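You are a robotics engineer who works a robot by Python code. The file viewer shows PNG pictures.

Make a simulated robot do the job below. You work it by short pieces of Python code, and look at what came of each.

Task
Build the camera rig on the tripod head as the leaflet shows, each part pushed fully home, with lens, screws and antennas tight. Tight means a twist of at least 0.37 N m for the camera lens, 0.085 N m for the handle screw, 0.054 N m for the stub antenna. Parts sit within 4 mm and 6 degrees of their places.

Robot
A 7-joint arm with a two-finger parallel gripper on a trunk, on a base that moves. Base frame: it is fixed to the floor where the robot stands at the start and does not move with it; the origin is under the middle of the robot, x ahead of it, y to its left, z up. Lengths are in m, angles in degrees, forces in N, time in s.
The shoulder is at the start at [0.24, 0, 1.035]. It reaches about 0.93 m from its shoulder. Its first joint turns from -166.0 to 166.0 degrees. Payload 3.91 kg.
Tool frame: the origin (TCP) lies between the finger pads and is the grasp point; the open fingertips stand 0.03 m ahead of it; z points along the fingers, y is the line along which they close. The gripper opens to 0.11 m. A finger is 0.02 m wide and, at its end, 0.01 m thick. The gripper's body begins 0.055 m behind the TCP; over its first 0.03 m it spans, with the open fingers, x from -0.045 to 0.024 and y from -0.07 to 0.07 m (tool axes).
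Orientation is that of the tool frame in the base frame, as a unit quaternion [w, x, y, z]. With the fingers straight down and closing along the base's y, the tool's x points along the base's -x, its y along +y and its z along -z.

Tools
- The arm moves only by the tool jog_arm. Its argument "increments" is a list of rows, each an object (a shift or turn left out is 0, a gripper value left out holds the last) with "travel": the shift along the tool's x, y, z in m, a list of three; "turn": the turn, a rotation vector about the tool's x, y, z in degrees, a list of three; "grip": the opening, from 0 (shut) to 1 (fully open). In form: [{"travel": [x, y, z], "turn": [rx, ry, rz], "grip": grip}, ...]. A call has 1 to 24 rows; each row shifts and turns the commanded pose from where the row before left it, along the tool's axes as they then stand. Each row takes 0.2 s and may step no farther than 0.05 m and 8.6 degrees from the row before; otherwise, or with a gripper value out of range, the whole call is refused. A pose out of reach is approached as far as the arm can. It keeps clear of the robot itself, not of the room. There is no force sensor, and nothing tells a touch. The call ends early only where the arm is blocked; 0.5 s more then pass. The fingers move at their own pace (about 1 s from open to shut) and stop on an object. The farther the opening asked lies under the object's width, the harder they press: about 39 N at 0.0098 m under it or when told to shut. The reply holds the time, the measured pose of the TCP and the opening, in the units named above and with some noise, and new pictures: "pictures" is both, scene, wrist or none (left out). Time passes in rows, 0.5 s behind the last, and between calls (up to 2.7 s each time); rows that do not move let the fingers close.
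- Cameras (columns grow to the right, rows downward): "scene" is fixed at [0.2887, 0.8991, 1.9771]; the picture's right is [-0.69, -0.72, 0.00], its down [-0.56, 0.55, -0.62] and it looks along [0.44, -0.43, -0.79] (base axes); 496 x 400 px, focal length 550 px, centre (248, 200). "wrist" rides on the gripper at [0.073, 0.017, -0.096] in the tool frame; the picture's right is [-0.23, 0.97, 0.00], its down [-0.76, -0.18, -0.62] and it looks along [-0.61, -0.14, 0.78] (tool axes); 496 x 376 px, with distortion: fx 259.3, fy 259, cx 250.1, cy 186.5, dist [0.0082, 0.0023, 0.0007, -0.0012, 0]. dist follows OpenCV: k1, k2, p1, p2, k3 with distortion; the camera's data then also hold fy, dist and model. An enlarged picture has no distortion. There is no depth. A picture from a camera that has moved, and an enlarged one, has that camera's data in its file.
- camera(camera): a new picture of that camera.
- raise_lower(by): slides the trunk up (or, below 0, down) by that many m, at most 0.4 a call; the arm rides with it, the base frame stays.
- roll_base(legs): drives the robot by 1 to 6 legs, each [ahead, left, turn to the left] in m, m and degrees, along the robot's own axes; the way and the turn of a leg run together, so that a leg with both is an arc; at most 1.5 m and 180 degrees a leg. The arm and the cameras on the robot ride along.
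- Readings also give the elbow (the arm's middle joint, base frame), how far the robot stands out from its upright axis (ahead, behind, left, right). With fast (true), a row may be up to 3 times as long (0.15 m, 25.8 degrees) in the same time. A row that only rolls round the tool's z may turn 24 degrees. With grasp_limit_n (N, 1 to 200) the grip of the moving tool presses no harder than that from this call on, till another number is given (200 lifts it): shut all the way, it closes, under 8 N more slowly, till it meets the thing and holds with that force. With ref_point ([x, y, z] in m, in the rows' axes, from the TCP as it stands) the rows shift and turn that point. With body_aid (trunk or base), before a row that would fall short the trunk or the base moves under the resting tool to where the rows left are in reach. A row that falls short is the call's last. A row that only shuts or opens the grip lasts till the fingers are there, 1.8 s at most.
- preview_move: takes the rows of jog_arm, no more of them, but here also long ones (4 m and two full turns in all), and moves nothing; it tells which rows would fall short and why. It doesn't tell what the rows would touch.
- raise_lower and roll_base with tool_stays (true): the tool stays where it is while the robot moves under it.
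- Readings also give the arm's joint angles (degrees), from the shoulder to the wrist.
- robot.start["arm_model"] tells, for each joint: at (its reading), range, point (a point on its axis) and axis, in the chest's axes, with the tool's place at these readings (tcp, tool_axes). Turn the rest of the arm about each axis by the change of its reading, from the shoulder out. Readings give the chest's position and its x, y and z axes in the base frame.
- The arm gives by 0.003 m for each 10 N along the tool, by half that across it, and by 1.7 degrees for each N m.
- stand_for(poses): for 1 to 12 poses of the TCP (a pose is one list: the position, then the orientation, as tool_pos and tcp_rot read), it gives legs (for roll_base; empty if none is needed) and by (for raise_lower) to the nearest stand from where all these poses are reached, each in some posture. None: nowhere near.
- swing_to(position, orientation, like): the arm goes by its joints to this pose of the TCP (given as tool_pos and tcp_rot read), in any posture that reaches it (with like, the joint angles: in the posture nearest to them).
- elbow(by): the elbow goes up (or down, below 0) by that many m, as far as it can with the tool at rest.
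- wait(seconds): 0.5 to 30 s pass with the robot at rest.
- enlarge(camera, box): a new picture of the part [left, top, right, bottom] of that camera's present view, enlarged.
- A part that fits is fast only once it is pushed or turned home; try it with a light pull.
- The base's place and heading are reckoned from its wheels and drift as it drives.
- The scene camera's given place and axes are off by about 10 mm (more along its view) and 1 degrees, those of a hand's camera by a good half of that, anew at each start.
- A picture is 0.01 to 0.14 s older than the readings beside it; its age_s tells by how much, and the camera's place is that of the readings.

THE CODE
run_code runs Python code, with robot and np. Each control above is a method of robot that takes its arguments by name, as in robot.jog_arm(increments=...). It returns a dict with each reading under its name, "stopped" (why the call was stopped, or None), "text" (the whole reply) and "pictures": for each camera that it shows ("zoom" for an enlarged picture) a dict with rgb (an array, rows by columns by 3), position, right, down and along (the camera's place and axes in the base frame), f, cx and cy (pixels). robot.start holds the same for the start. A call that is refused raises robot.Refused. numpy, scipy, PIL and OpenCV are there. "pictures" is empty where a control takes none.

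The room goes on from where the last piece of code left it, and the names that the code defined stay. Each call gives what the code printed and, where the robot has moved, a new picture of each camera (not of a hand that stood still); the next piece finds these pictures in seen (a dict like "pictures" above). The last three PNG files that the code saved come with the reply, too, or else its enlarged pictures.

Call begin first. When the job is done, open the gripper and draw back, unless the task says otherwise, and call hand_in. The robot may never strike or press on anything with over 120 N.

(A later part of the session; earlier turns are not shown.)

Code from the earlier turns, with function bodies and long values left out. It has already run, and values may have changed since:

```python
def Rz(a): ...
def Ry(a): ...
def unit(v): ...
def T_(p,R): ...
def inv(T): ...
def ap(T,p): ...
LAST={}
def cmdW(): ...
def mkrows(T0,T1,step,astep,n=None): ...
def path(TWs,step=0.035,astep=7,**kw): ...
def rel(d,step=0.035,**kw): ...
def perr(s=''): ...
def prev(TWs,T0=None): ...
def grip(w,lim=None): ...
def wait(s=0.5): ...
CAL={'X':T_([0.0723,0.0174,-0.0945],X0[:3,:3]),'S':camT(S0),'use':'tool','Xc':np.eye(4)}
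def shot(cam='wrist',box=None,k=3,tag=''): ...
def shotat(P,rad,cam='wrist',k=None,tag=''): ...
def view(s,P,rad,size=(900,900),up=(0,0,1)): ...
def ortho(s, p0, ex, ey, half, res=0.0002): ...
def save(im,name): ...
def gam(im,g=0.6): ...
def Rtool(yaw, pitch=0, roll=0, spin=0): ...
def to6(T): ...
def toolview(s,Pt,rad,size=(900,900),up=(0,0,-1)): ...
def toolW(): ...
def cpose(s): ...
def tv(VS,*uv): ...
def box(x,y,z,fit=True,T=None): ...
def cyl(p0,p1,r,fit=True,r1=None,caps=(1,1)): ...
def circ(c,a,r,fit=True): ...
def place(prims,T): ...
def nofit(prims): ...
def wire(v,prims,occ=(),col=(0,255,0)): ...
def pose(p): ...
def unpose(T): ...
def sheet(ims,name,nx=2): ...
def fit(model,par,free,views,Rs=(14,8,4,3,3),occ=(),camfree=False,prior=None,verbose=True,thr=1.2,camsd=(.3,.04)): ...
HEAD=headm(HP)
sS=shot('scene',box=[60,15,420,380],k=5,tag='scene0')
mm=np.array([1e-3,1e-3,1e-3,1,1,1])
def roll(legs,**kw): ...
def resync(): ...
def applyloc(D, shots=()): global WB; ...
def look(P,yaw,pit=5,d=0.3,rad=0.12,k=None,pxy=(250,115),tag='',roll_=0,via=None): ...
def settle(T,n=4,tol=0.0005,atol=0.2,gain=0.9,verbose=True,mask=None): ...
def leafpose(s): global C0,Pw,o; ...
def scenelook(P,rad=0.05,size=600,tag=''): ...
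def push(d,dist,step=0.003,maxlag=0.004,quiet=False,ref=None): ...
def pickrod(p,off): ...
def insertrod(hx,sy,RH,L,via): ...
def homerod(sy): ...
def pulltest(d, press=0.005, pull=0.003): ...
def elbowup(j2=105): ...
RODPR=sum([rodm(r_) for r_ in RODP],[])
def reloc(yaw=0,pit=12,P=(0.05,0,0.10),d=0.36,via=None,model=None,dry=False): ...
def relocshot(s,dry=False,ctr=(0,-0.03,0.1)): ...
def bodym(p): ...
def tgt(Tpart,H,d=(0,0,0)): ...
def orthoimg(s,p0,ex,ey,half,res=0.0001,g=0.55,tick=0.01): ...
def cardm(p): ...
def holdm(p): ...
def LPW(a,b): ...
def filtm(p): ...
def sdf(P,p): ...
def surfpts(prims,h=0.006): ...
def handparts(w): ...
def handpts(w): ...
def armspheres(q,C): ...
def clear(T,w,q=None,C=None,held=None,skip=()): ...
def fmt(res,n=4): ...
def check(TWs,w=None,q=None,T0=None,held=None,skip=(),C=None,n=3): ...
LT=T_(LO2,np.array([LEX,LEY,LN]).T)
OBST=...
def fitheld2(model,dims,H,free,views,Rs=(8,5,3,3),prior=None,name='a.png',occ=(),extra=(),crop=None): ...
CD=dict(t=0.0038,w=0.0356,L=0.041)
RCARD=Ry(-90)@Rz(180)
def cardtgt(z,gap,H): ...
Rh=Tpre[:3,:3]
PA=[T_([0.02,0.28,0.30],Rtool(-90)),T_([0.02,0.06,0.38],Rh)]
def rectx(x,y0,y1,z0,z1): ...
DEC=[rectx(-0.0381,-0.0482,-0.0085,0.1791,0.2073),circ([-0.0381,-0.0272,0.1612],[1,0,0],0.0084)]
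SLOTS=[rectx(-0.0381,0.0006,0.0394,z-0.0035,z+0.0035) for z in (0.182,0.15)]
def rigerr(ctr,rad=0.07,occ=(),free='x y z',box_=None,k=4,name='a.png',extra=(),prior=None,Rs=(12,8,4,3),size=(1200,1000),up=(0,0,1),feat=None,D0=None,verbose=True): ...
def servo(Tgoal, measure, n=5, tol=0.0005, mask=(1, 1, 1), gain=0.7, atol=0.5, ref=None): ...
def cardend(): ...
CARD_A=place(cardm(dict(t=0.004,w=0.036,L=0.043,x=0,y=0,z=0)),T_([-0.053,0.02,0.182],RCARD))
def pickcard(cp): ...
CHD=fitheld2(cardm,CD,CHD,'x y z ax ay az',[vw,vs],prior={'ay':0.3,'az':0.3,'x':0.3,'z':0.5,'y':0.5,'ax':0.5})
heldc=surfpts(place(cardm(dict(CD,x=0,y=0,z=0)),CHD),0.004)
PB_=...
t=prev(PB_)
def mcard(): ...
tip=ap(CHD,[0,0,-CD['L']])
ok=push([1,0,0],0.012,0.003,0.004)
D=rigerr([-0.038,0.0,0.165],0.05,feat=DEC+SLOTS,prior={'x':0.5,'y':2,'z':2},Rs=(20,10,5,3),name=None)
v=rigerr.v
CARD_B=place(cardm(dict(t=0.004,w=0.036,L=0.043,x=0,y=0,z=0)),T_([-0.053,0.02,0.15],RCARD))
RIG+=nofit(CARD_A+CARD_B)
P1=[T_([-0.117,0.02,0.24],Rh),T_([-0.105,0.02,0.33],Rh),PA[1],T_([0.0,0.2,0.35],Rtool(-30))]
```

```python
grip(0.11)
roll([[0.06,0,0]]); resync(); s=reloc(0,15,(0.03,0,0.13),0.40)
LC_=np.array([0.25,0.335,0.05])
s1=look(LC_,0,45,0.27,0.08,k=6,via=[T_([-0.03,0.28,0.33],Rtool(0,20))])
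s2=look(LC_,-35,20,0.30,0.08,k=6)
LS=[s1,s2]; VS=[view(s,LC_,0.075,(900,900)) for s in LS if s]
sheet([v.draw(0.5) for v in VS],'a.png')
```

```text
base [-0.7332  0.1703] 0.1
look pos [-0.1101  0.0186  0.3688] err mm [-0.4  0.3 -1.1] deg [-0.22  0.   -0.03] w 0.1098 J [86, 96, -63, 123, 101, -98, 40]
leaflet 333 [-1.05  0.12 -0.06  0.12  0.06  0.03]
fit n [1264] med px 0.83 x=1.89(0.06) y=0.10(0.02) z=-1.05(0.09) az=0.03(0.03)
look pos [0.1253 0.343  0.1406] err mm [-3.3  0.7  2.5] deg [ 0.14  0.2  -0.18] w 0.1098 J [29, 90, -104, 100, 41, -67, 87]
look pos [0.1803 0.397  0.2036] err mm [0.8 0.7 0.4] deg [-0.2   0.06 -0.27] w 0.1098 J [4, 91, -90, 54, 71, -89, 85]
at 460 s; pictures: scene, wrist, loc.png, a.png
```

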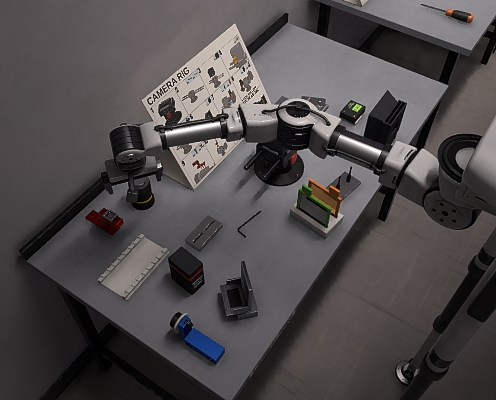

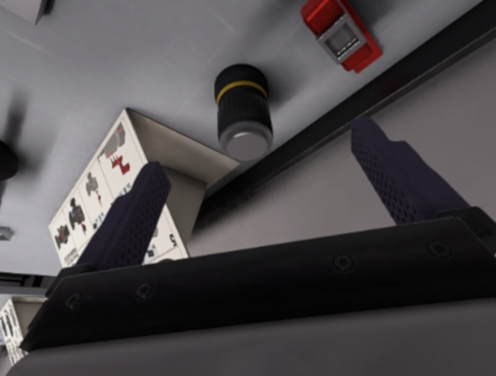

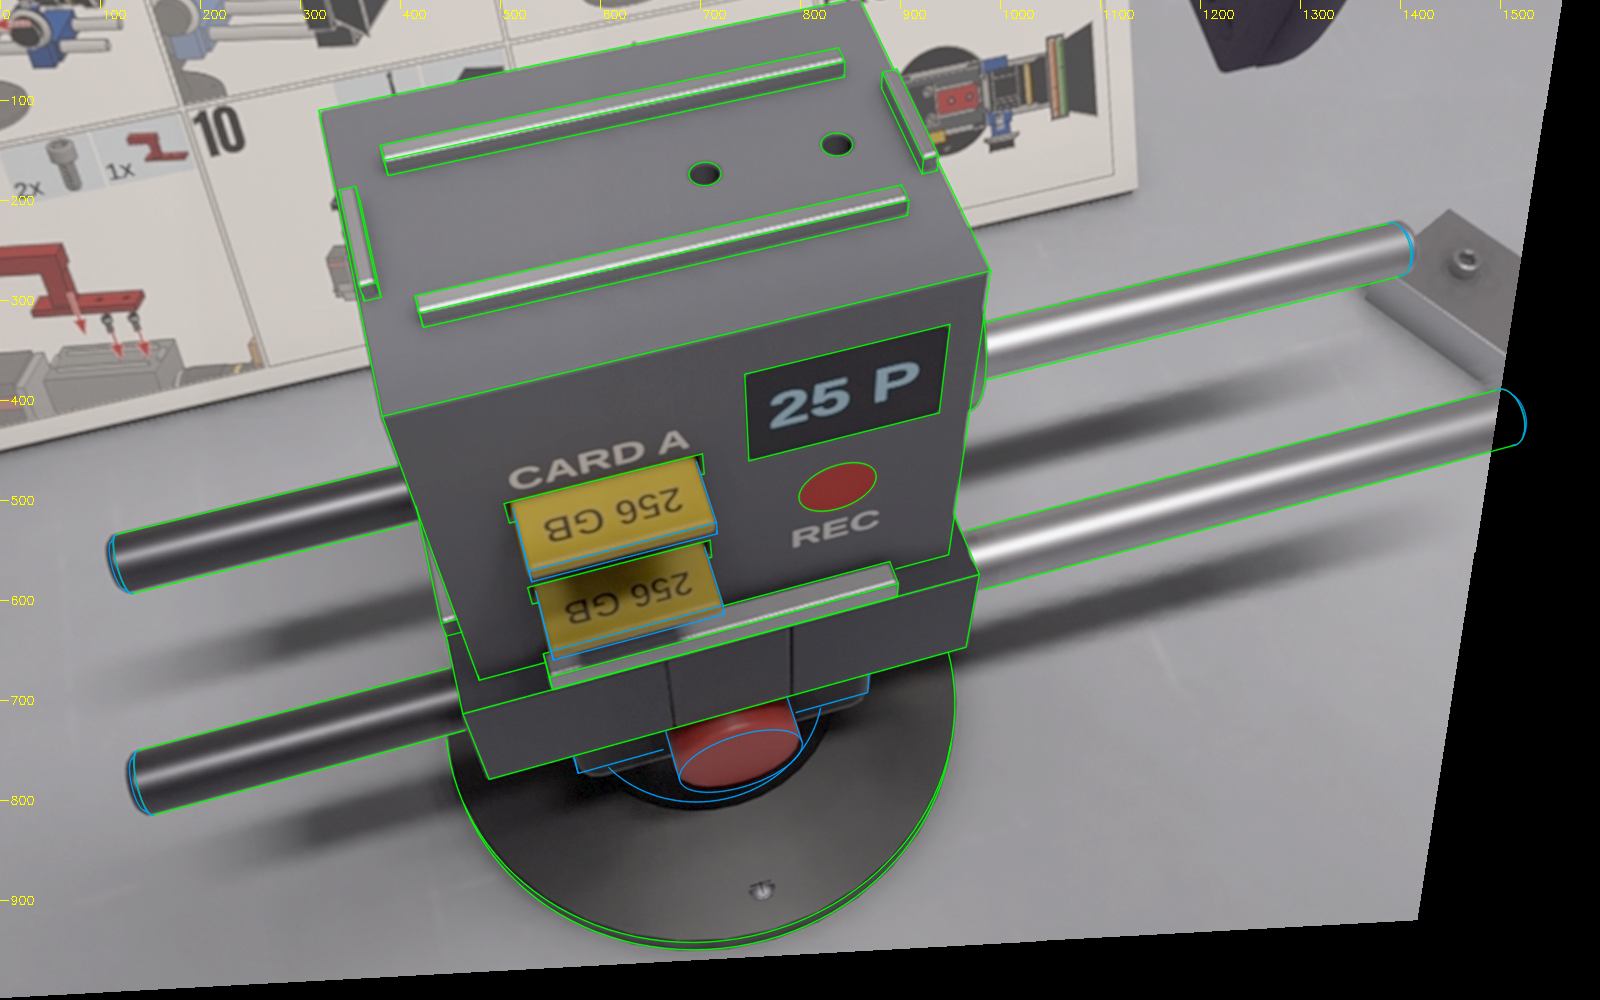

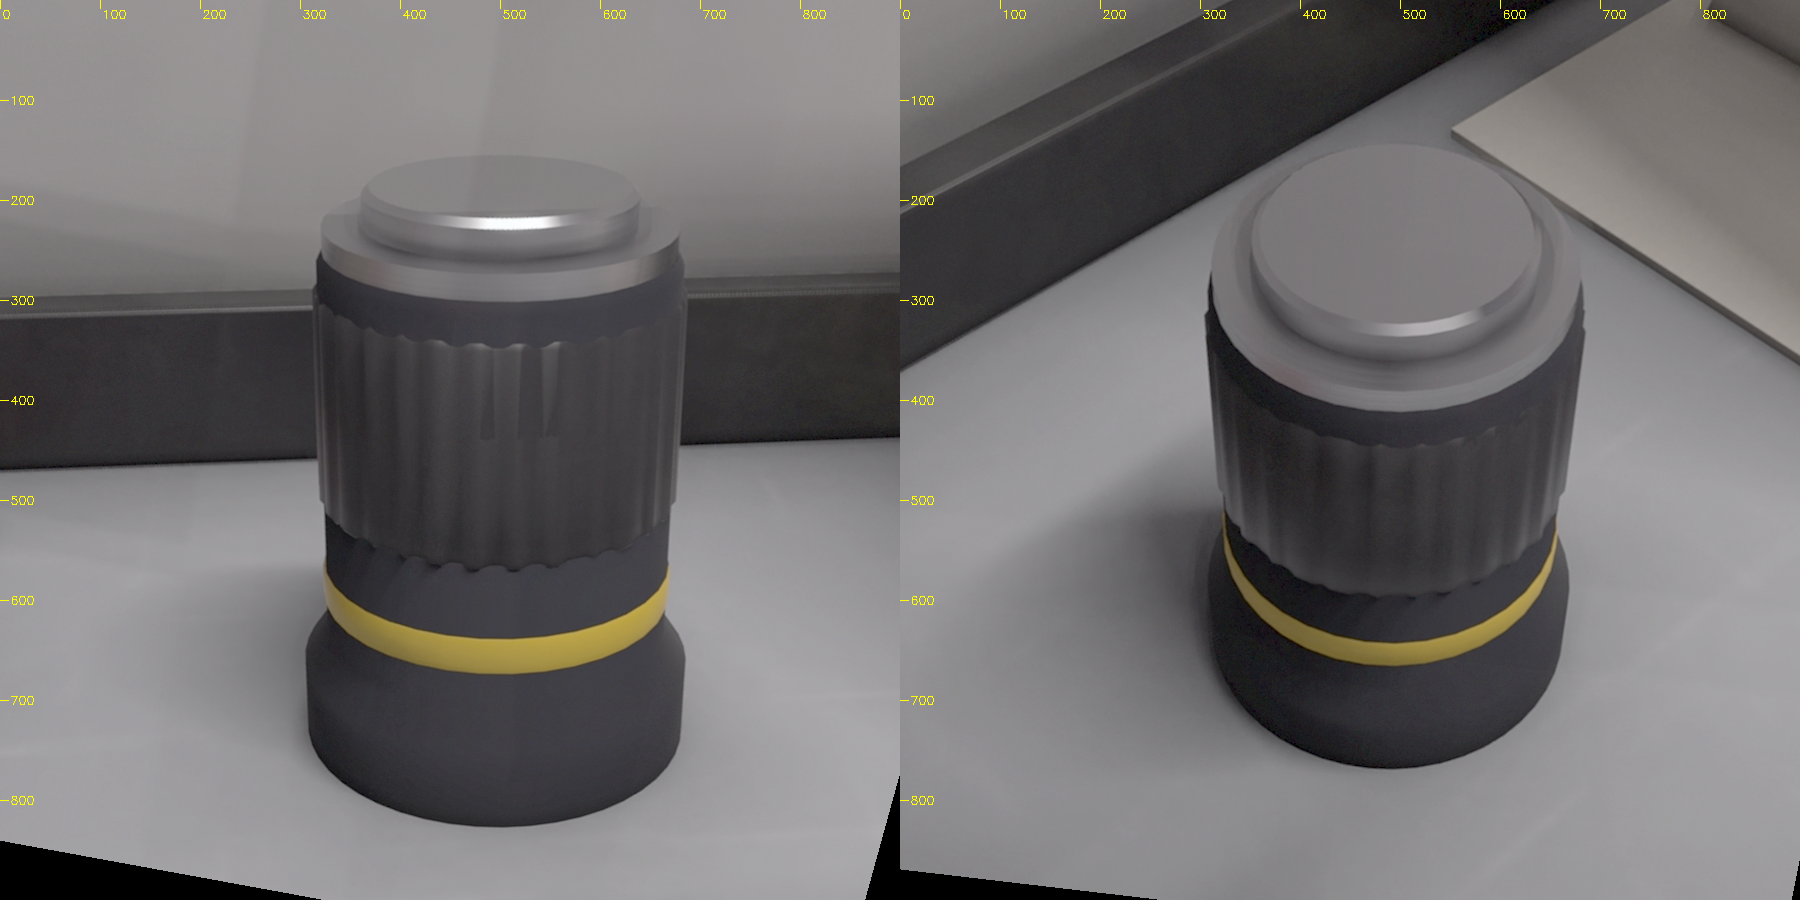

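```python
applyloc(T_([0.0007,0,0],np.eye(3)),LS)
def relocshot(s,dry=False,ctr=(0,-0.03,0.12)):
    v=view(s,ctr,0.22,(1600,1100))
    m=lambda p: place(HEAD+RODPR+RIG,pose(p))
    p=dict(x=0,y=0,z=0,az=0); q=None
    try:
        Tt,n=leafpose(s); D=Tt@inv(cpose(s)@inv(CAL['X'])); print('leaflet',n,(to6(inv(D))/mm).round(2))
        q=unpose(inv(D)); p.update(x=q['x'],y=q['y'],az=q['az'])
    except Exception as e: print('no leaflet',repr(e)[:80])
    p=fit(m,p,'x y az',[v],Rs=(20,12,6,3,3))
    save(v.draw(0.6,wire(v,m(p))),'loc.png')
    if q is not None and n>100:
        for k in ('x','y','az'): p[k]=0.6*p[k]+0.4*q[k]
    if not dry: applyloc(inv(pose(dict(p,z=0))),[s])
    return s
def lensm(p): # origin at the front face, z toward the mount
    Z=lambda z:[0,0,z]
    pr=[cyl(Z(0),Z(p['z1']),p['r0'],caps=(1,0)),cyl(Z(p['z1']),Z(p['z2']),p['r0'],False,p['r1']),cyl(Z(p['z2']),Z(p['z3']),p['r1'],caps=(0,0)),
        circ(Z(p['y0']),[0,0,1],p['r1']+0.0003),circ(Z(p['y1']),[0,0,1],p['r1']+0.0003),
        cyl(Z(p['z3']),Z(p['z4']),p['r2'],caps=(0,0)),cyl(Z(p['z4']),Z(p['z5']),p['r1'],caps=(0,0)),cyl(Z(p['z5']),Z(p['z6']),p['r3']),cyl(Z(p['z6']),Z(p['z7']-0.0015),p['r4'],caps=(1,1)),circ(Z(p['z7']),[0,0,1],p['r4']-0.0015)]
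    return place(pr,pose(p))
print(tv(VS,(500,186),(496,232)))
LPp=dict(x=0.25,y=0.3355,z=0,ax=0,ay=0,az=0,z1=0.015,z2=0.021,r0=0.033,r1=0.029,y0=0.027,y1=0.033,z3=0.044,z4=0.079,r2=0.030,z5=0.086,z6=0.09,r3=0.028,r4=0.0217,z7=0.096)
c=tv(VS,(500,186),(496,232))[0]; LPp.update(x=c[0],y=c[1])
LPp=fit(lensm,LPp,'x y r0 r1 y0 y1 r2 z5 z6 r3 r4 z7',VS,Rs=(10,6,4,3),camfree=True)
sheet([v.draw(0.5,wire(v,lensm(LPp))) for v in VS],'a.png')
```

```text
(array([0.2484, 0.3276, 0.095 ]), array([0.25, 0.25]))
fit n [364, 385] med px 0.32 x=247.84(0.31) y=327.78(0.24) r0=32.90(0.06) r1=28.87(0.05) y0=25.90(0.14) y1=32.04(0.14) r2=29.68(0.06) z5=85.75(0.13) z6=89.80(0.13) r3=27.88(0.05) r4=21.61(0.04) z7=95.97(0.12)
at 460 s; pictures: a.png
```

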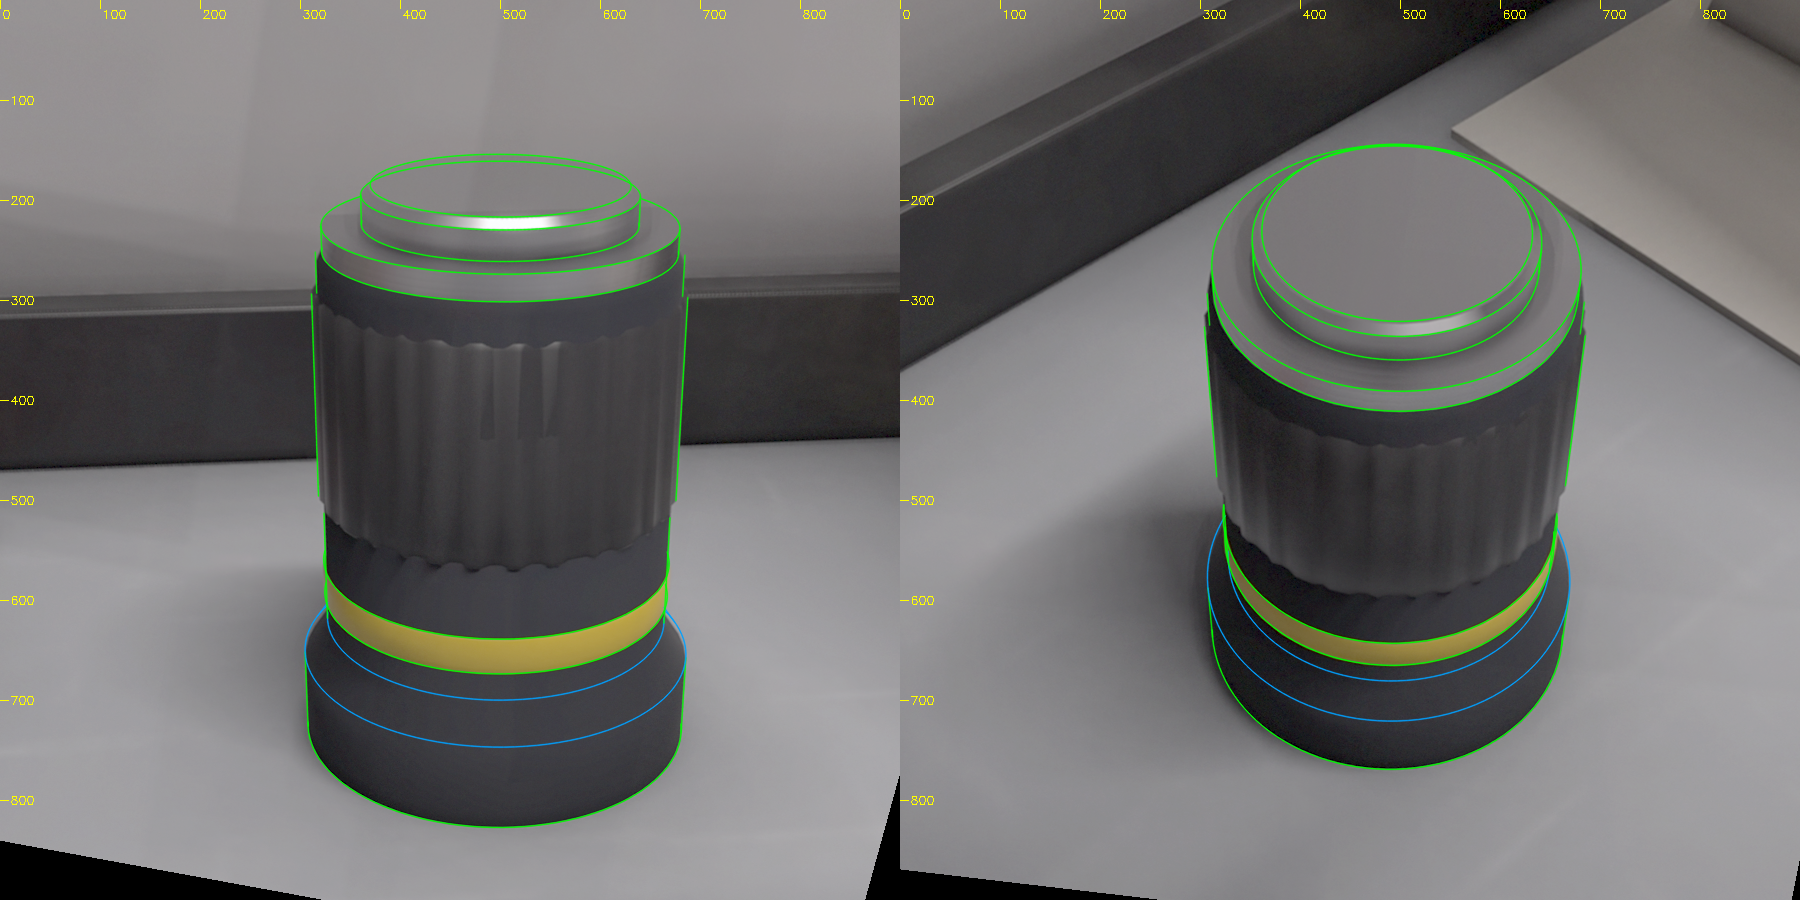

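```python
OBST['lens']=[p for p in lensm(LPp) if p['k']=='cyl']
TLs=T_([LPp['x'],LPp['y'],0],Rz(5))
Rg0=Rtool(0,80)
Gl=T_(np.array([0,0,0.056])-Rg0@[0,0,0.008],Rg0); LH=inv(Gl); G=TLs@Gl
R0L=np.array([[0,0,-1.],[-1,0,0],[0,1,0]]).T
def TLf(th,gap): return T_([0,-0.152-gap,0.172],Ry(th)@R0L)
heldl=surfpts(place(lensm(dict(LPp,x=0,y=0,z=0)),LH),0.006)
P1=[T_([0.12,0.32,0.22],Rtool(5,60)),G@T_([0,0,-0.07],np.eye(3))@np.eye(4),G]
P1[1]=T_(P1[1][:3,3]+[0,0,0.01],P1[1][:3,:3])
check(P1,0.09); print(prev(P1))
P2=[T_(G[:3,3]+[0,0,0.08],G[:3,:3]),T_([0.08,0.3,0.32],Rtool(0,70)),T_([0.0,0.05,0.36],Rtool(-45,40)),TLf(-60,0.05)@inv(LH)]
P2[-1]=T_(P2[-1][:3,3]+[0,0,0.15],P2[-1][:3,:3])
P3=[TLf(-60,0.03)@inv(LH),TLf(-80,0.01)@inv(LH),TLf(-80,0)@inv(LH),TLf(-40,0)@inv(LH),TLf(0,0)@inv(LH),TLf(30,0)@inv(LH),TLf(45,0)@inv(LH)]
check(P2+P3,0.06,q=check.q,T0=G,held=heldl,skip=('lens',('held','body')))
print(prev(P1+P2+P3))
```

```text
-> [0.12 0.32 0.22] [37, 95, -103, 111, 27, -65, 92] margin 28 | arm-body 120; arm-cards 150; arm-plate 170
  -> [0.171 0.321 0.08 ] [31, 74, -116, 91, -20, -60, 112] margin 31 | cam-table -12; cam-cardholder -9; arm-filters 23
  -> [0.24  0.327 0.057] [23, 72, -113, 71, -21, -50, 117] margin 32 | cam-table -20; cam-cardholder -9; fingers-lens 15
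every row is in reach
  -> [0.24  0.327 0.137] [26, 80, -110, 81, -12, -52, 110] margin 35 | cam-table -14; arm-body 17; held-table 20
  -> [0.08 0.3  0.32] [42, 101, -95, 123, 25, -77, 96] margin 23 | arm-body 26; cam-cardholder 53; arm-cards 55
  -> [0.   0.05 0.36] [66, 104, -77, 119, 68, -100, 95] margin 15 | arm-body 187; arm-cards 213; arm-matte 231
  -> [-0.007 -0.145  0.326] [100, 121, -102, 120, 41, -21, -14] margin 3 | fingers-body 66; arm-body 150; arm-matte 186
  -> [-0.007 -0.125  0.176] [97, 95, -110, 120, 17, -33, -14] margin 7 | body-body 15; fingers-rods 24; cam-matte 37
  -> [-0.008 -0.105  0.173] [106, 68, -108, 121, -13, -30, -13] margin 26 | cam-matte -10; body-body 16; fingers-rods 19
  -> [-0.008 -0.095  0.173] [106, 68, -108, 122, -13, -31, -14] margin 25 | cam-matte -4; body-body 14; fingers-head 18
  -> [-0.005 -0.095  0.178] [83, 115, -116, 118, 53, -34, -24] margin 9 | cam-matte 3; body-body 6; held-head 18
  -> [ 0.    -0.095  0.18 ] [62, 120, -124, 93, 112, -62, -72] margin 0 | body-body 6; held-head 18; fingers-body 18
  -> [ 0.004 -0.095  0.179] [45, 110, -131, 65, 120, -96, -87] margin 6 | body-body 6; held-head 18; fingers-body 18
  -> [ 0.006 -0.095  0.178] [36, 102, -136, 48, 120, -112, -96] margin 3 | body-body 6; held-head 18; fingers-body 19
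every row is in reach
at 460 s; pictures: scene, wrist
```

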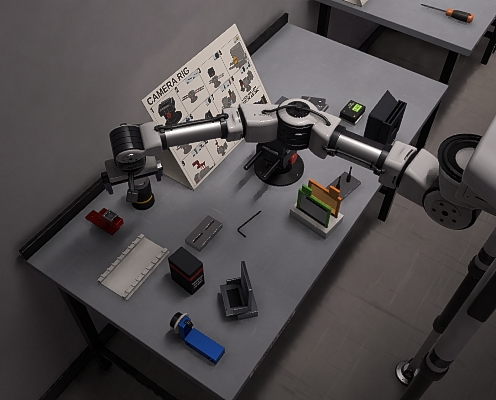

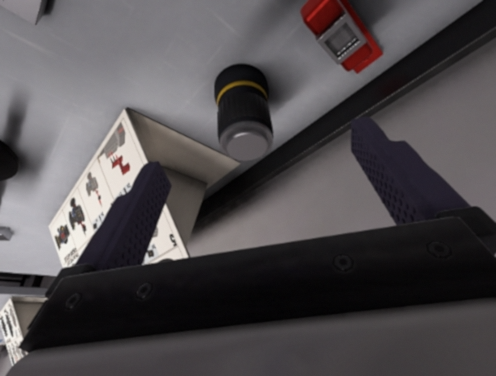

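```python
Rg0=Rtool(0,80,0,180)
Gl=T_(np.array([0,0,0.054])-Rg0@[0,0,0.008],Rg0); LH=inv(Gl); G=TLs@Gl
heldl=surfpts(place(lensm(dict(LPp,x=0,y=0,z=0)),LH),0.006)
P1=[T_([0.08,0.34,0.28],Rtool(0,30)),T_([0.08,0.32,0.28],Rtool(0,45,0,-90)),T_([0.12,0.32,0.22],Rtool(5,70,0,180)),G@T_([0,0,-0.07],np.eye(3)),G]
P1[-2]=T_(P1[-2][:3,3]+[0,0,0.01],P1[-2][:3,:3])
check(P1,0.09); print(prev(P1))
P2=[T_(G[:3,3]+[0,0,0.10],G[:3,:3]),T_([0.10,0.3,0.34],Rtool(0,60,0,180)),T_([0.02,0.1,0.37],Rtool(-135,0)),TLf(-30,0.05)@inv(LH)]
P2[-1]=T_(P2[-1][:3,3]+[0,0,0.15],P2[-1][:3,:3])
P3=[TLf(-30,0.03)@inv(LH),TLf(-55,0.01)@inv(LH),TLf(-55,0)@inv(LH),TLf(-30,0)@inv(LH),TLf(0,0)@inv(LH),TLf(30,0)@inv(LH),TLf(45,0)@inv(LH)]
check(P2+P3,0.06,q=check.q,T0=G,held=heldl,skip=('lens',('held','body')))
print(prev(P1+P2)); print(prev(P1+P2+P3))
```

```text
-> [0.08 0.34 0.28] [32, 97, -85, 102, 69, -83, 72] margin 26 | arm-body 142; arm-cards 172; arm-filters 189
  -> [0.08 0.32 0.28] [37, 111, -98, 113, 59, -67, -1] margin 13 | arm-body 176; arm-cards 203; arm-filters 233
  -> [0.12 0.32 0.22] [22, 120, -132, 113, 16, -59, -47] margin 4 | arm-plate 139; arm-battery 161; arm-filters 191
  -> [0.171 0.321 0.078] [15, 95, -141, 91, -6, -67, -38] margin 6 | body-cardholder 29; fingers-lens 34; arm-cardholder 37
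  -> [0.24  0.327 0.055] [10, 89, -141, 71, -7, -55, -37] margin 6 | arm-cardholder 14; fingers-lens 15; body-table 20
every row is in reach
  -> [0.24  0.327 0.155] [13, 102, -138, 83, 1, -55, -42] margin 6 | held-table 20; arm-cardholder 34; body-table 40
  -> [0.1  0.3  0.34] [25, 144, -128, 116, 50, -41, -58] margin -20 | fingers-leaflet 61; held-leaflet 74; arm-battery 107
  -> [0.02 0.1  0.37] [54, 136, -109, 91, 137, -76, -202] margin -31 | arm-body 235; arm-cards 278; arm-plate 288
  -> [-0.004 -0.147  0.329] [88, 129, -104, 105, 108, -42, -252] margin -80 | arm-body 191; arm-cards 240; arm-matte 245
  -> [-0.004 -0.127  0.179] [78, 122, -122, 110, 81, -30, -226] margin -77 | cam-body 16; fingers-rods 26; held-head 37
  -> [-0.006 -0.107  0.177] [93, 100, -112, 121, 24, -35, -194] margin -43 | cam-body 15; body-body 18; held-head 22
  -> [-0.006 -0.097  0.177] [92, 100, -111, 122, 24, -37, -193] margin -21 | body-body 8; cam-body 17; held-head 18
  -> [-0.004 -0.097  0.179] [74, 126, -125, 113, 77, -28, -217] margin -45 | body-body 8; cam-body 15; held-head 18
  -> [ 0.    -0.097  0.18 ] [61, 121, -127, 93, 115, -60, -253] margin -81 | body-body 8; held-head 18; cam-body 19
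  -> [ 0.004 -0.097  0.179] [44, 110, -133, 65, 122, -95, -268] margin -96 | body-body 8; cam-body 15; held-head 18
  -> [ 0.006 -0.097  0.178] [35, 102, -138, 47, 122, -111, -277] margin -105 | body-body 8; cam-body 15; held-head 18
would fall short: row 8, 9 (row 8: joint 7 at its end (1 is at the shoulder); short by 0.037 m and 12.0 degrees; another posture of the arm reaches the last pose; with body_aid the robot looks for a place from which the rows are in reach)
would fall short: row 8, 9, 10, 11, 12, 13, 14, 15, 16 (row 8: joint 7 at its end (1 is at the shoulder); short by 0.037 m and 12.0 degrees; another posture of the arm reaches the last pose; with body_aid the robot looks for a place from which the rows are in reach)
at 460 s; pictures: scene, wrist
```

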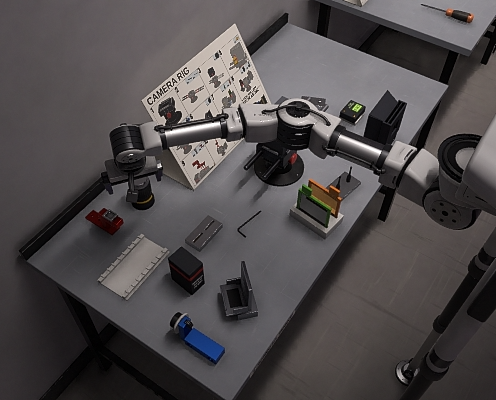

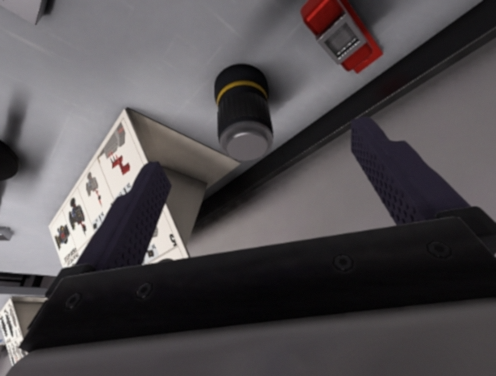

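```python
grip(0.09)
path(P1[:3],0.035,7); wait(); perr()
check(P1[3:],0.09)
```

```text
pos [0.1194 0.3201 0.2203] err mm [-0.6  0.1  0.3] deg [ 0.03  0.   -0.01] w 0.0895 J [32, 107, -118, 114, 15, -64, -64]
  -> [0.171 0.321 0.078] [24, 86, -128, 91, -13, -65, -52] margin 19 | body-cardholder 29; arm-body 33; fingers-lens 34
  -> [0.24  0.327 0.055] [17, 82, -128, 72, -14, -54, -49] margin 19 | arm-cardholder 14; fingers-lens 15; body-table 20
at 469 s; pictures: scene, wrist
```

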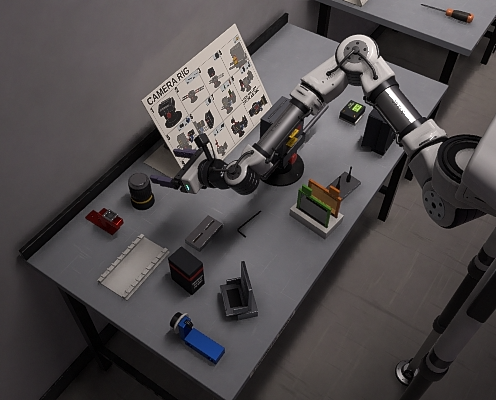

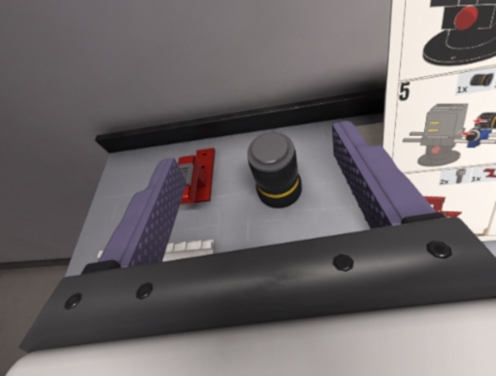

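```python
def now(held=None,skip=(),n=4):
    r=clear(toolW(),LAST['gripper_width'],np.array(LAST['joint angles']),None,held,skip); print('   now J',np.round(LAST['joint angles']).astype(int).tolist(),fmt(r,n)); return r
def stages(T1,n,minclear=0.012,held=None,skip=(),step=0.03):
    for T in mkrows(cmdW(),T1,1,180,n):
        path([T],step,6); r=now(held,skip)
        a=[d for d,x,y in r if x=='arm']
        if min(a)<minclear: print('too near'); return False
    return True
ok=stages(P1[3],3,0.02)
if ok:
    wait(); s=shotat(np.array([LPp['x'],LPp['y'],0.05]),0.06,k=5); v=view(s,[LPp['x'],LPp['y'],0.05],0.07,(900,900))
    p=fit(lensm,LPp,'x y z',[v],Rs=(14,8,4,3),prior={'z':0.5}); save(v.draw(0.5,wire(v,lensm(p))),'a.png')
```

```text
now J [29, 100, -122, 108, 5, -65, -61] arm-plate 90; fingers-lens 92; arm-body 104; arm-battery 118
   now J [27, 93, -125, 101, -4, -65, -58] arm-plate 54; fingers-lens 57; fingers-leaflet 57; body-battery 60
   now J [24, 86, -128, 91, -13, -65, -52] body-cardholder 27; arm-body 32; fingers-lens 35; arm-cardholder 36
fit n [45] med px 0.46 x=247.02(0.61) y=329.10(0.11) z=-0.01(0.33)
at 472 s; pictures: scene, wrist, a.png
```

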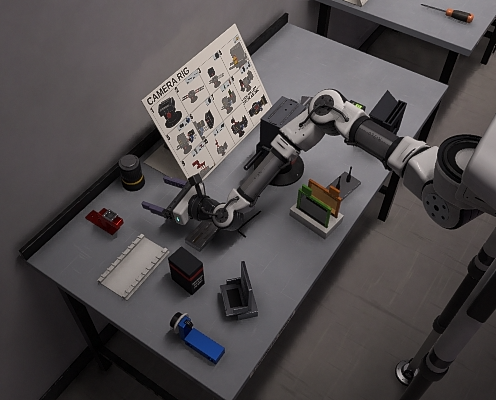

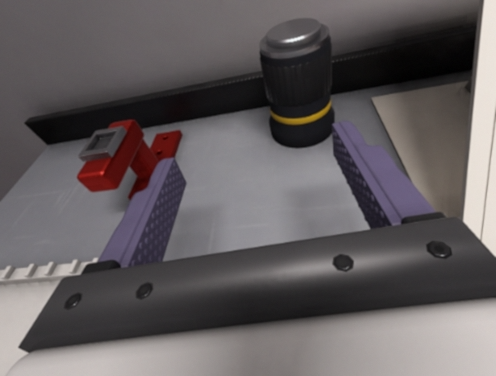

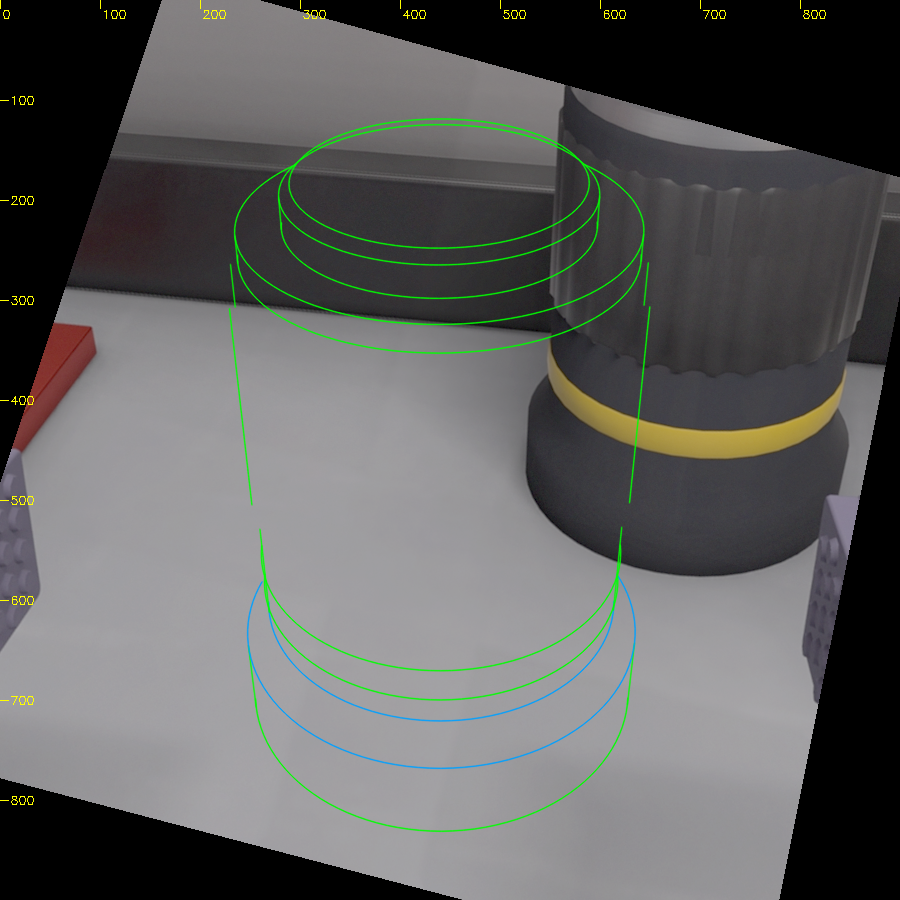

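```python
b=v.onz(690,575,0); o_=v.T[:3,3]; c=b+unit((b-o_)*[1,1,0])*0.033; print(c)
s=shot('wrist',box=[230,0,380,160],k=5); vw=view(s,c+[0,0,0.05],0.075,(900,900)); vs=scenelook(c+[0,0,0.05],0.12,800)
LP2=fit(lensm,dict(LPp,x=c[0],y=c[1]),'x y',[vw,vs],Rs=(20,14,8,4,3))
sheet([x.draw(0.5,wire(x,lensm(LP2))) for x in (vw,vs)],'a.png')
sS2=shot('scene',box=[60,15,420,380],k=3,tag='scene')
A=ortho(sS,[0,0.1,0.0],[0,-1,0],[1,0,0],(0.6,0.4),0.0014); B=ortho(sS2,[0,0.1,0.0],[0,-1,0],[1,0,0],(0.6,0.4),0.0014)
sheet([gam(A),gam(B)],'b.png')
```

```text
[0.3156 0.2849 0.    ]
fit n [363, 311] med px 0.74 x=315.00(0.05) y=290.22(0.03)
at 472 s; pictures: a.png, b.png
```

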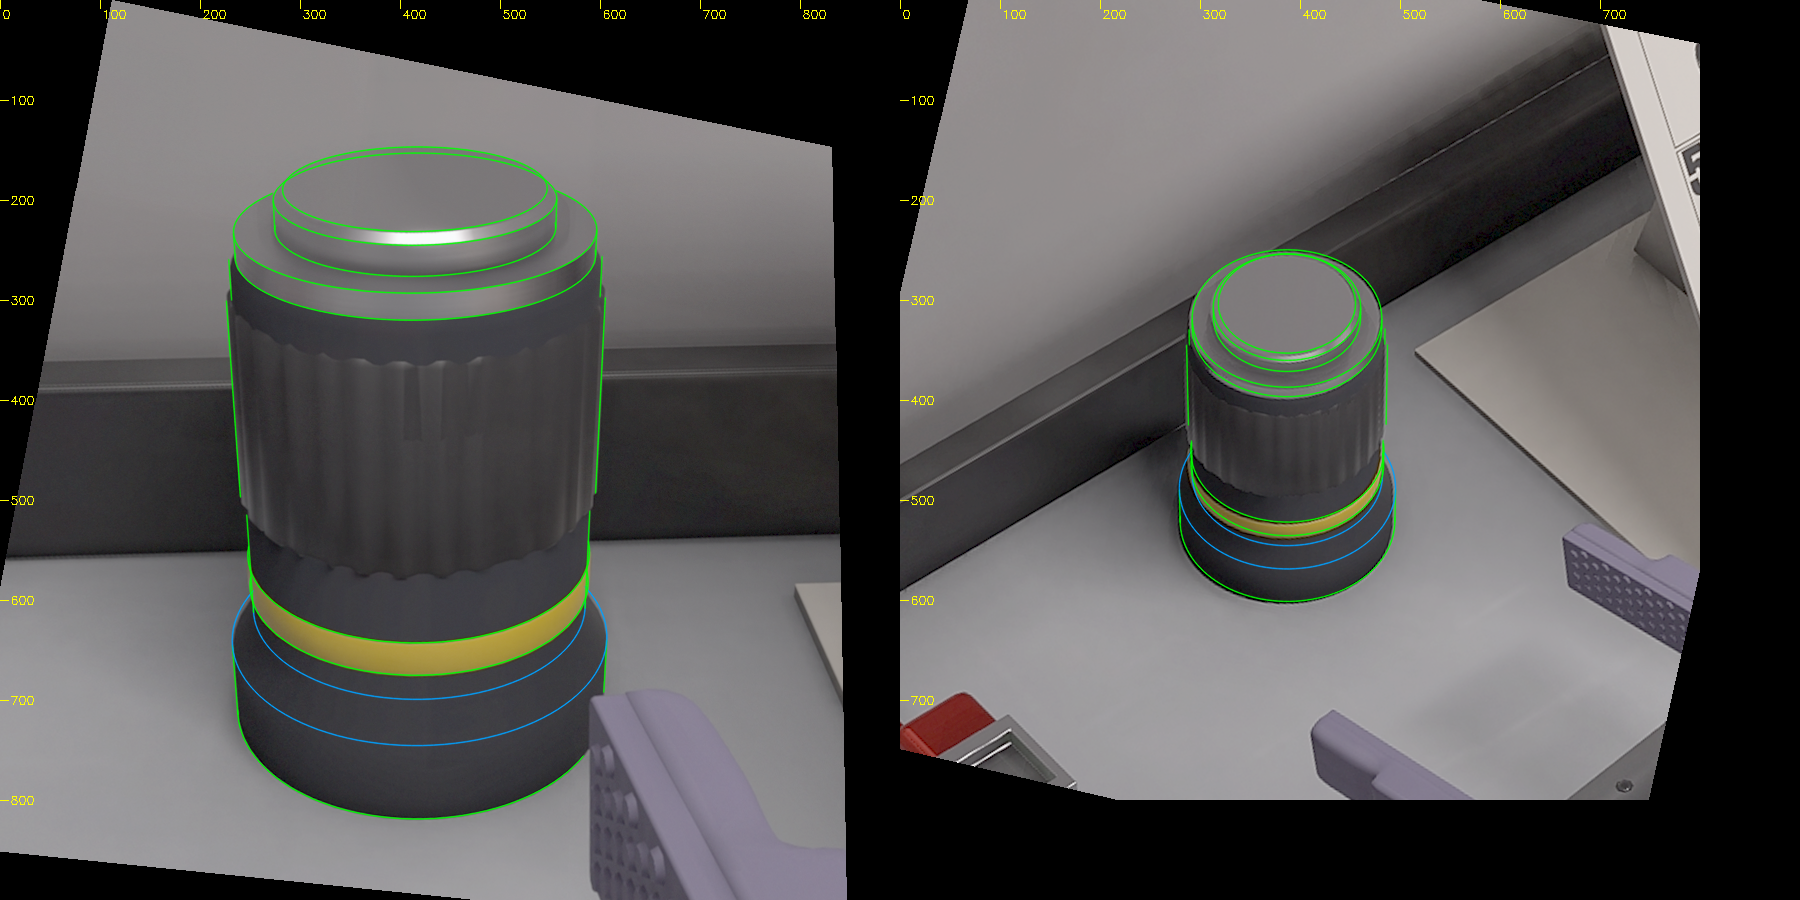

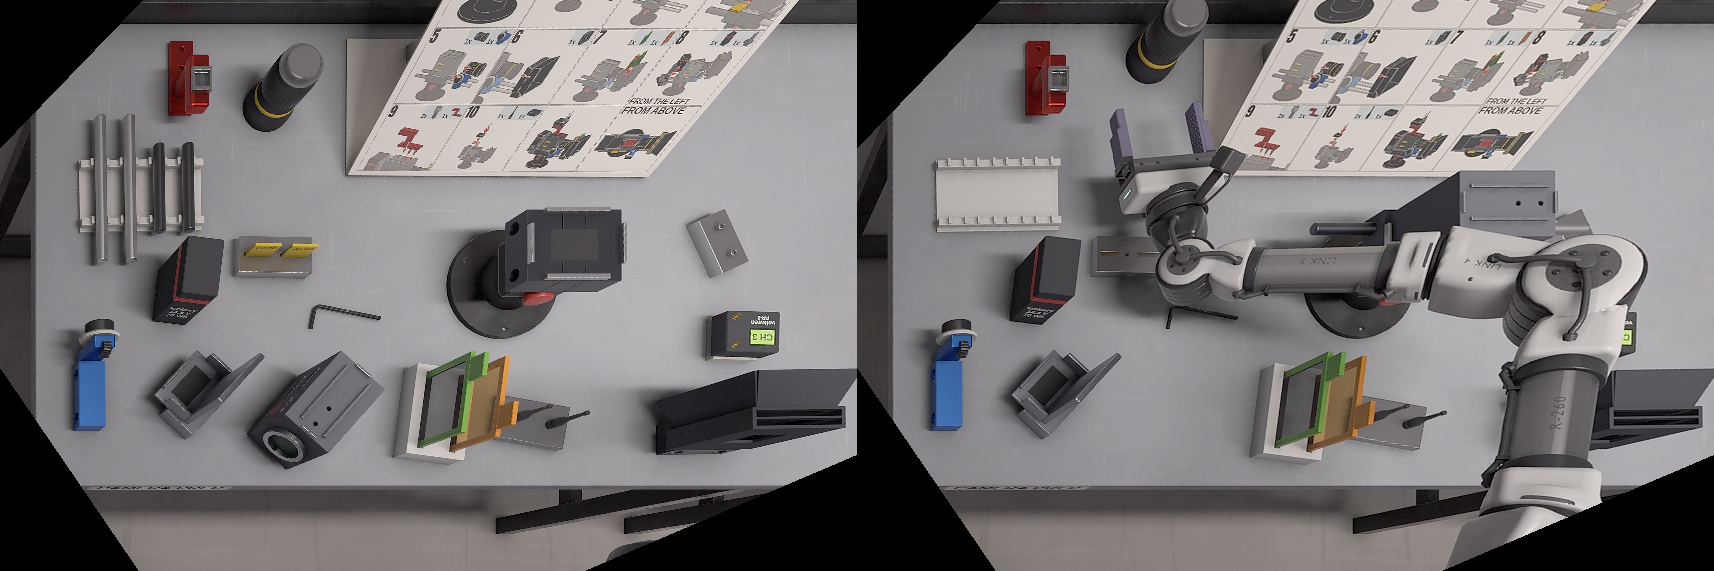

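```python
LPp.update(x=LP2['x'],y=LP2['y']); OBST['lens']=[p for p in lensm(LPp) if p['k']=='cyl']
print(vw.onz(795,590,0.0),vs.onz(1415-900,353,0), vw.onz(100,556,0))
OBST['wall']=[box((0.38,0.6),(-1,1),(0,0.04)),box((0.395,0.6),(-1,1),(0,2))]
OBST['leaflet']=[box((-0.226,0.2),(-0.153,0.175),(-0.006,0.002),True,LT),box((0.148,0.36),(-0.21,0.216),(0,0.004)),box((0.25,0.36),(-0.2,0.17),(0,0.2))]
for hd in (-5,-12,-20):
    TLs=T_([LPp['x'],LPp['y'],0],Rz(hd)); G=TLs@Gl
    P1=[T_((G@T_([0,0,-0.07],np.eye(3)))[:3,3]+[0,0,0.005],G[:3,:3]),G,T_(G[:3,3]+[0,0,0.1],G[:3,:3])]
    print(hd,prev(P1)); check(P1,0.085,n=4)
```

```text
[0.3459 0.2137 0.    ] [0.3443 0.2149 0.    ] [0.3669 0.355  0.    ]
-5 every row is in reach
  -> [0.238 0.297 0.073] [18, 83, -126, 75, -6, -62, -54] margin 19 | fingers-leaflet 19; body-leaflet 24; body-cardholder 30; arm-cardholder 31
  -> [0.307 0.291 0.055] [10, 78, -125, 50, -6, -48, -52] margin 22 | fingers-lens 13; fingers-leaflet 19; body-table 20; body-leaflet 20
  -> [0.307 0.291 0.155] [15, 89, -122, 65, 3, -51, -60] margin 23 | fingers-lens 13; fingers-leaflet 15; body-leaflet 17; body-lens 33
-12 every row is in reach
  -> [0.24  0.306 0.073] [14, 81, -123, 70, 0, -68, -57] margin 20 | arm-battery 25; body-cardholder 31; fingers-leaflet 31; arm-cardholder 31
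  -> [0.307 0.292 0.055] [6, 76, -122, 46, 0, -53, -56] margin 24 | fingers-lens 13; body-table 20; arm-cardholder 24; body-lens 29
  -> [0.307 0.292 0.155] [13, 87, -119, 62, 7, -58, -64] margin 25 | fingers-lens 13; fingers-leaflet 20; body-leaflet 25; body-lens 33
-20 every row is in reach
  -> [0.243 0.316 0.073] [9, 79, -120, 63, 5, -74, -60] margin 20 | arm-battery -9; body-cardholder 30; arm-cardholder 32; fingers-lens 33
  -> [0.308 0.293 0.055] [0, 74, -119, 37, 5, -57, -60] margin 27 | arm-battery 3; fingers-lens 13; body-table 20; arm-cardholder 26
  -> [0.308 0.293 0.155] [8, 85, -116, 56, 10, -64, -67] margin 28 | fingers-lens 13; fingers-leaflet 26; body-lens 33; fingers-wall 35
at 472 s; pictures: scene, wrist
```

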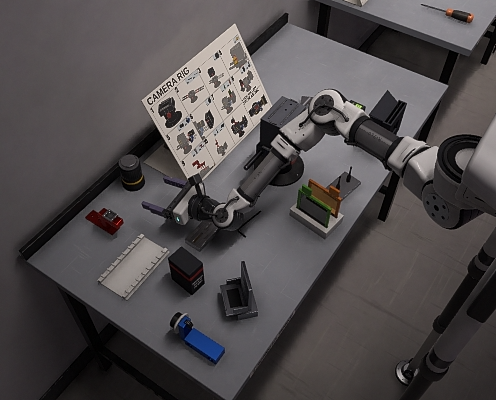

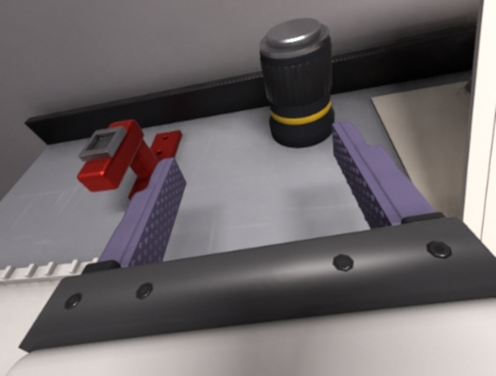

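```python
OBST['wall']=[box((0.366,0.6),(-1,1),(0,0.04)),box((0.38,0.6),(-1,1),(0,2))]
TLs=T_([LPp['x'],LPp['y'],0],Rz(-10)); G=TLs@Gl
grip(0.085)
Tp=T_((G@T_([0,0,-0.07],np.eye(3)))[:3,3]+[0,0,0.005],G[:3,:3])
ok=stages(Tp,2,0.015); wait()
def lenslook():
    c=np.array([LPp['x'],LPp['y'],0.05]); s=shotat(c,0.065,k=4); v=view(s,c,0.07,(900,900))
    p=fit(lensm,LPp,'x y z',[v],Rs=(14,8,4,3),prior={'z':0.5}); save(v.draw(0.5,wire(v,lensm(p))),'a.png'); return p
p=lenslook()
```

```text
now J [20, 84, -126, 83, -8, -66, -55] body-cardholder 31; fingers-leaflet 32; arm-cardholder 33; arm-body 37
   now J [16, 81, -123, 72, -2, -67, -57] fingers-leaflet 27; arm-cardholder 31; fingers-lens 33; arm-battery 33
fit n [364] med px 0.36 x=315.66(0.10) y=290.33(0.03) z=0.53(0.07)
at 475 s; pictures: scene, wrist, a.png
```

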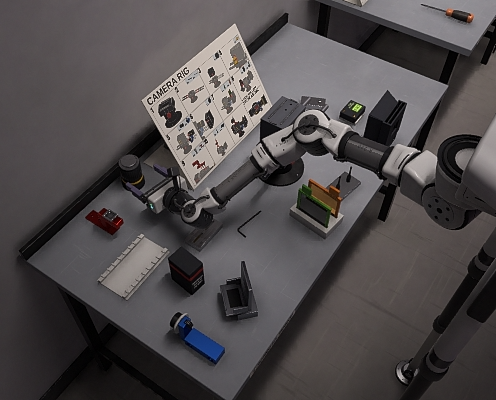

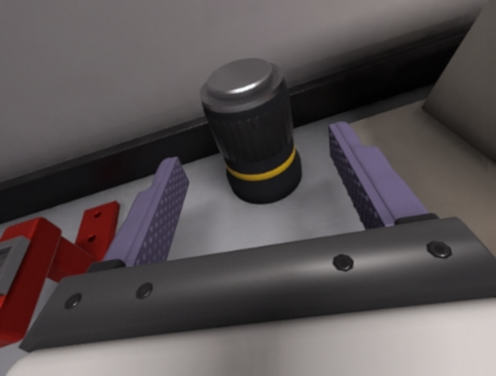

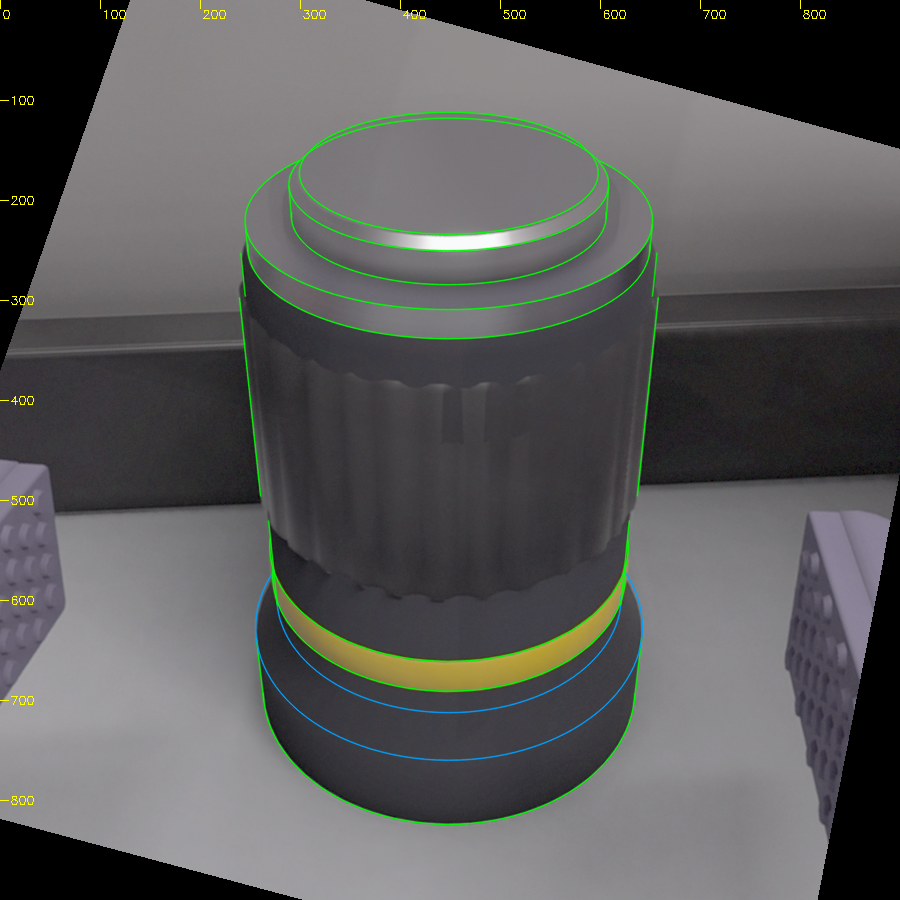

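```python
ok=stages(G,2,0.012,step=0.015); wait(); settle(G,n=2,tol=0.001,atol=0.4,gain=0.6)
p=lenslook()
assert np.hypot(p['x']-LPp['x'],p['y']-LPp['y'])<0.002
print(grip(0.0)); wait(); Tg=toolW(); perr('closed'); LH=inv(Tg)@T_([p['x'],p['y'],p['z']],TLs[:3,:3]); print(to6(LH))
rel([0,0,0.02],0.008); rel([-0.02,0.01,0.07],0.02); wait(); perr()
s=shot('wrist',box=[130,40,370,250],k=4); vw=toolview(s,(0.0,0,0.008),0.06,(900,900),up=(1,0,0))[0]; vs=scenelook(ap(toolW(),[0,0,0.008]),0.07,600)
LD=dict(LPp); 
LH=fitheld2(lensm,LD,LH,'x y z ax ay',[vw],Rs=(12,8,5,3,3)); print(to6(LH), ap(LH,[0,0,0.054]))
save(vs.draw(0.5,wire(vs,lensm(dict(LD,**unpose(toolW()@LH))))),'b.png')
```

```text
now J [12, 79, -124, 61, -2, -60, -56] fingers-lens 14; arm-cardholder 23; body-table 28; fingers-leaflet 29
   now J [7, 76, -122, 47, -2, -51, -56] fingers-lens 13; body-table 20; fingers-wall 22; body-leaflet 29
settled 1 [ 0.31  0.9  -0.23] [0.13 0.12 0.18]
fit n [291] med px 0.49 x=315.01(0.07) y=289.86(0.02) z=0.32(0.07)
0.058
closed pos [0.3084 0.2916 0.0563] err mm [ 1.  -0.6  1.1] deg [ 0.01  0.02 -0.02] w 0.058 J [7, 76, -122, 47, -2, -51, -56]
[ -0.054    0.0006   0.0165 137.8808  -0.0011 115.5701]
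 pos [0.2873 0.3026 0.145 ] err mm [-0.2  0.4 -0.3] deg [-0.04  0.09  0.03] w 0.058 J [14, 86, -119, 66, 4, -60, -63]
fit n [281] med px 0.47 x=1.08(0.15) y=0.55(0.07) z=0.06(0.06) ax=0.02(0.05) ay=-0.00(0.08)
[ -0.0537   0.0001   0.0175 137.8928   0.0189 115.5794] [-0.0005  0.      0.0081]
at 483 s; pictures: scene, wrist, a.png, b.png
```

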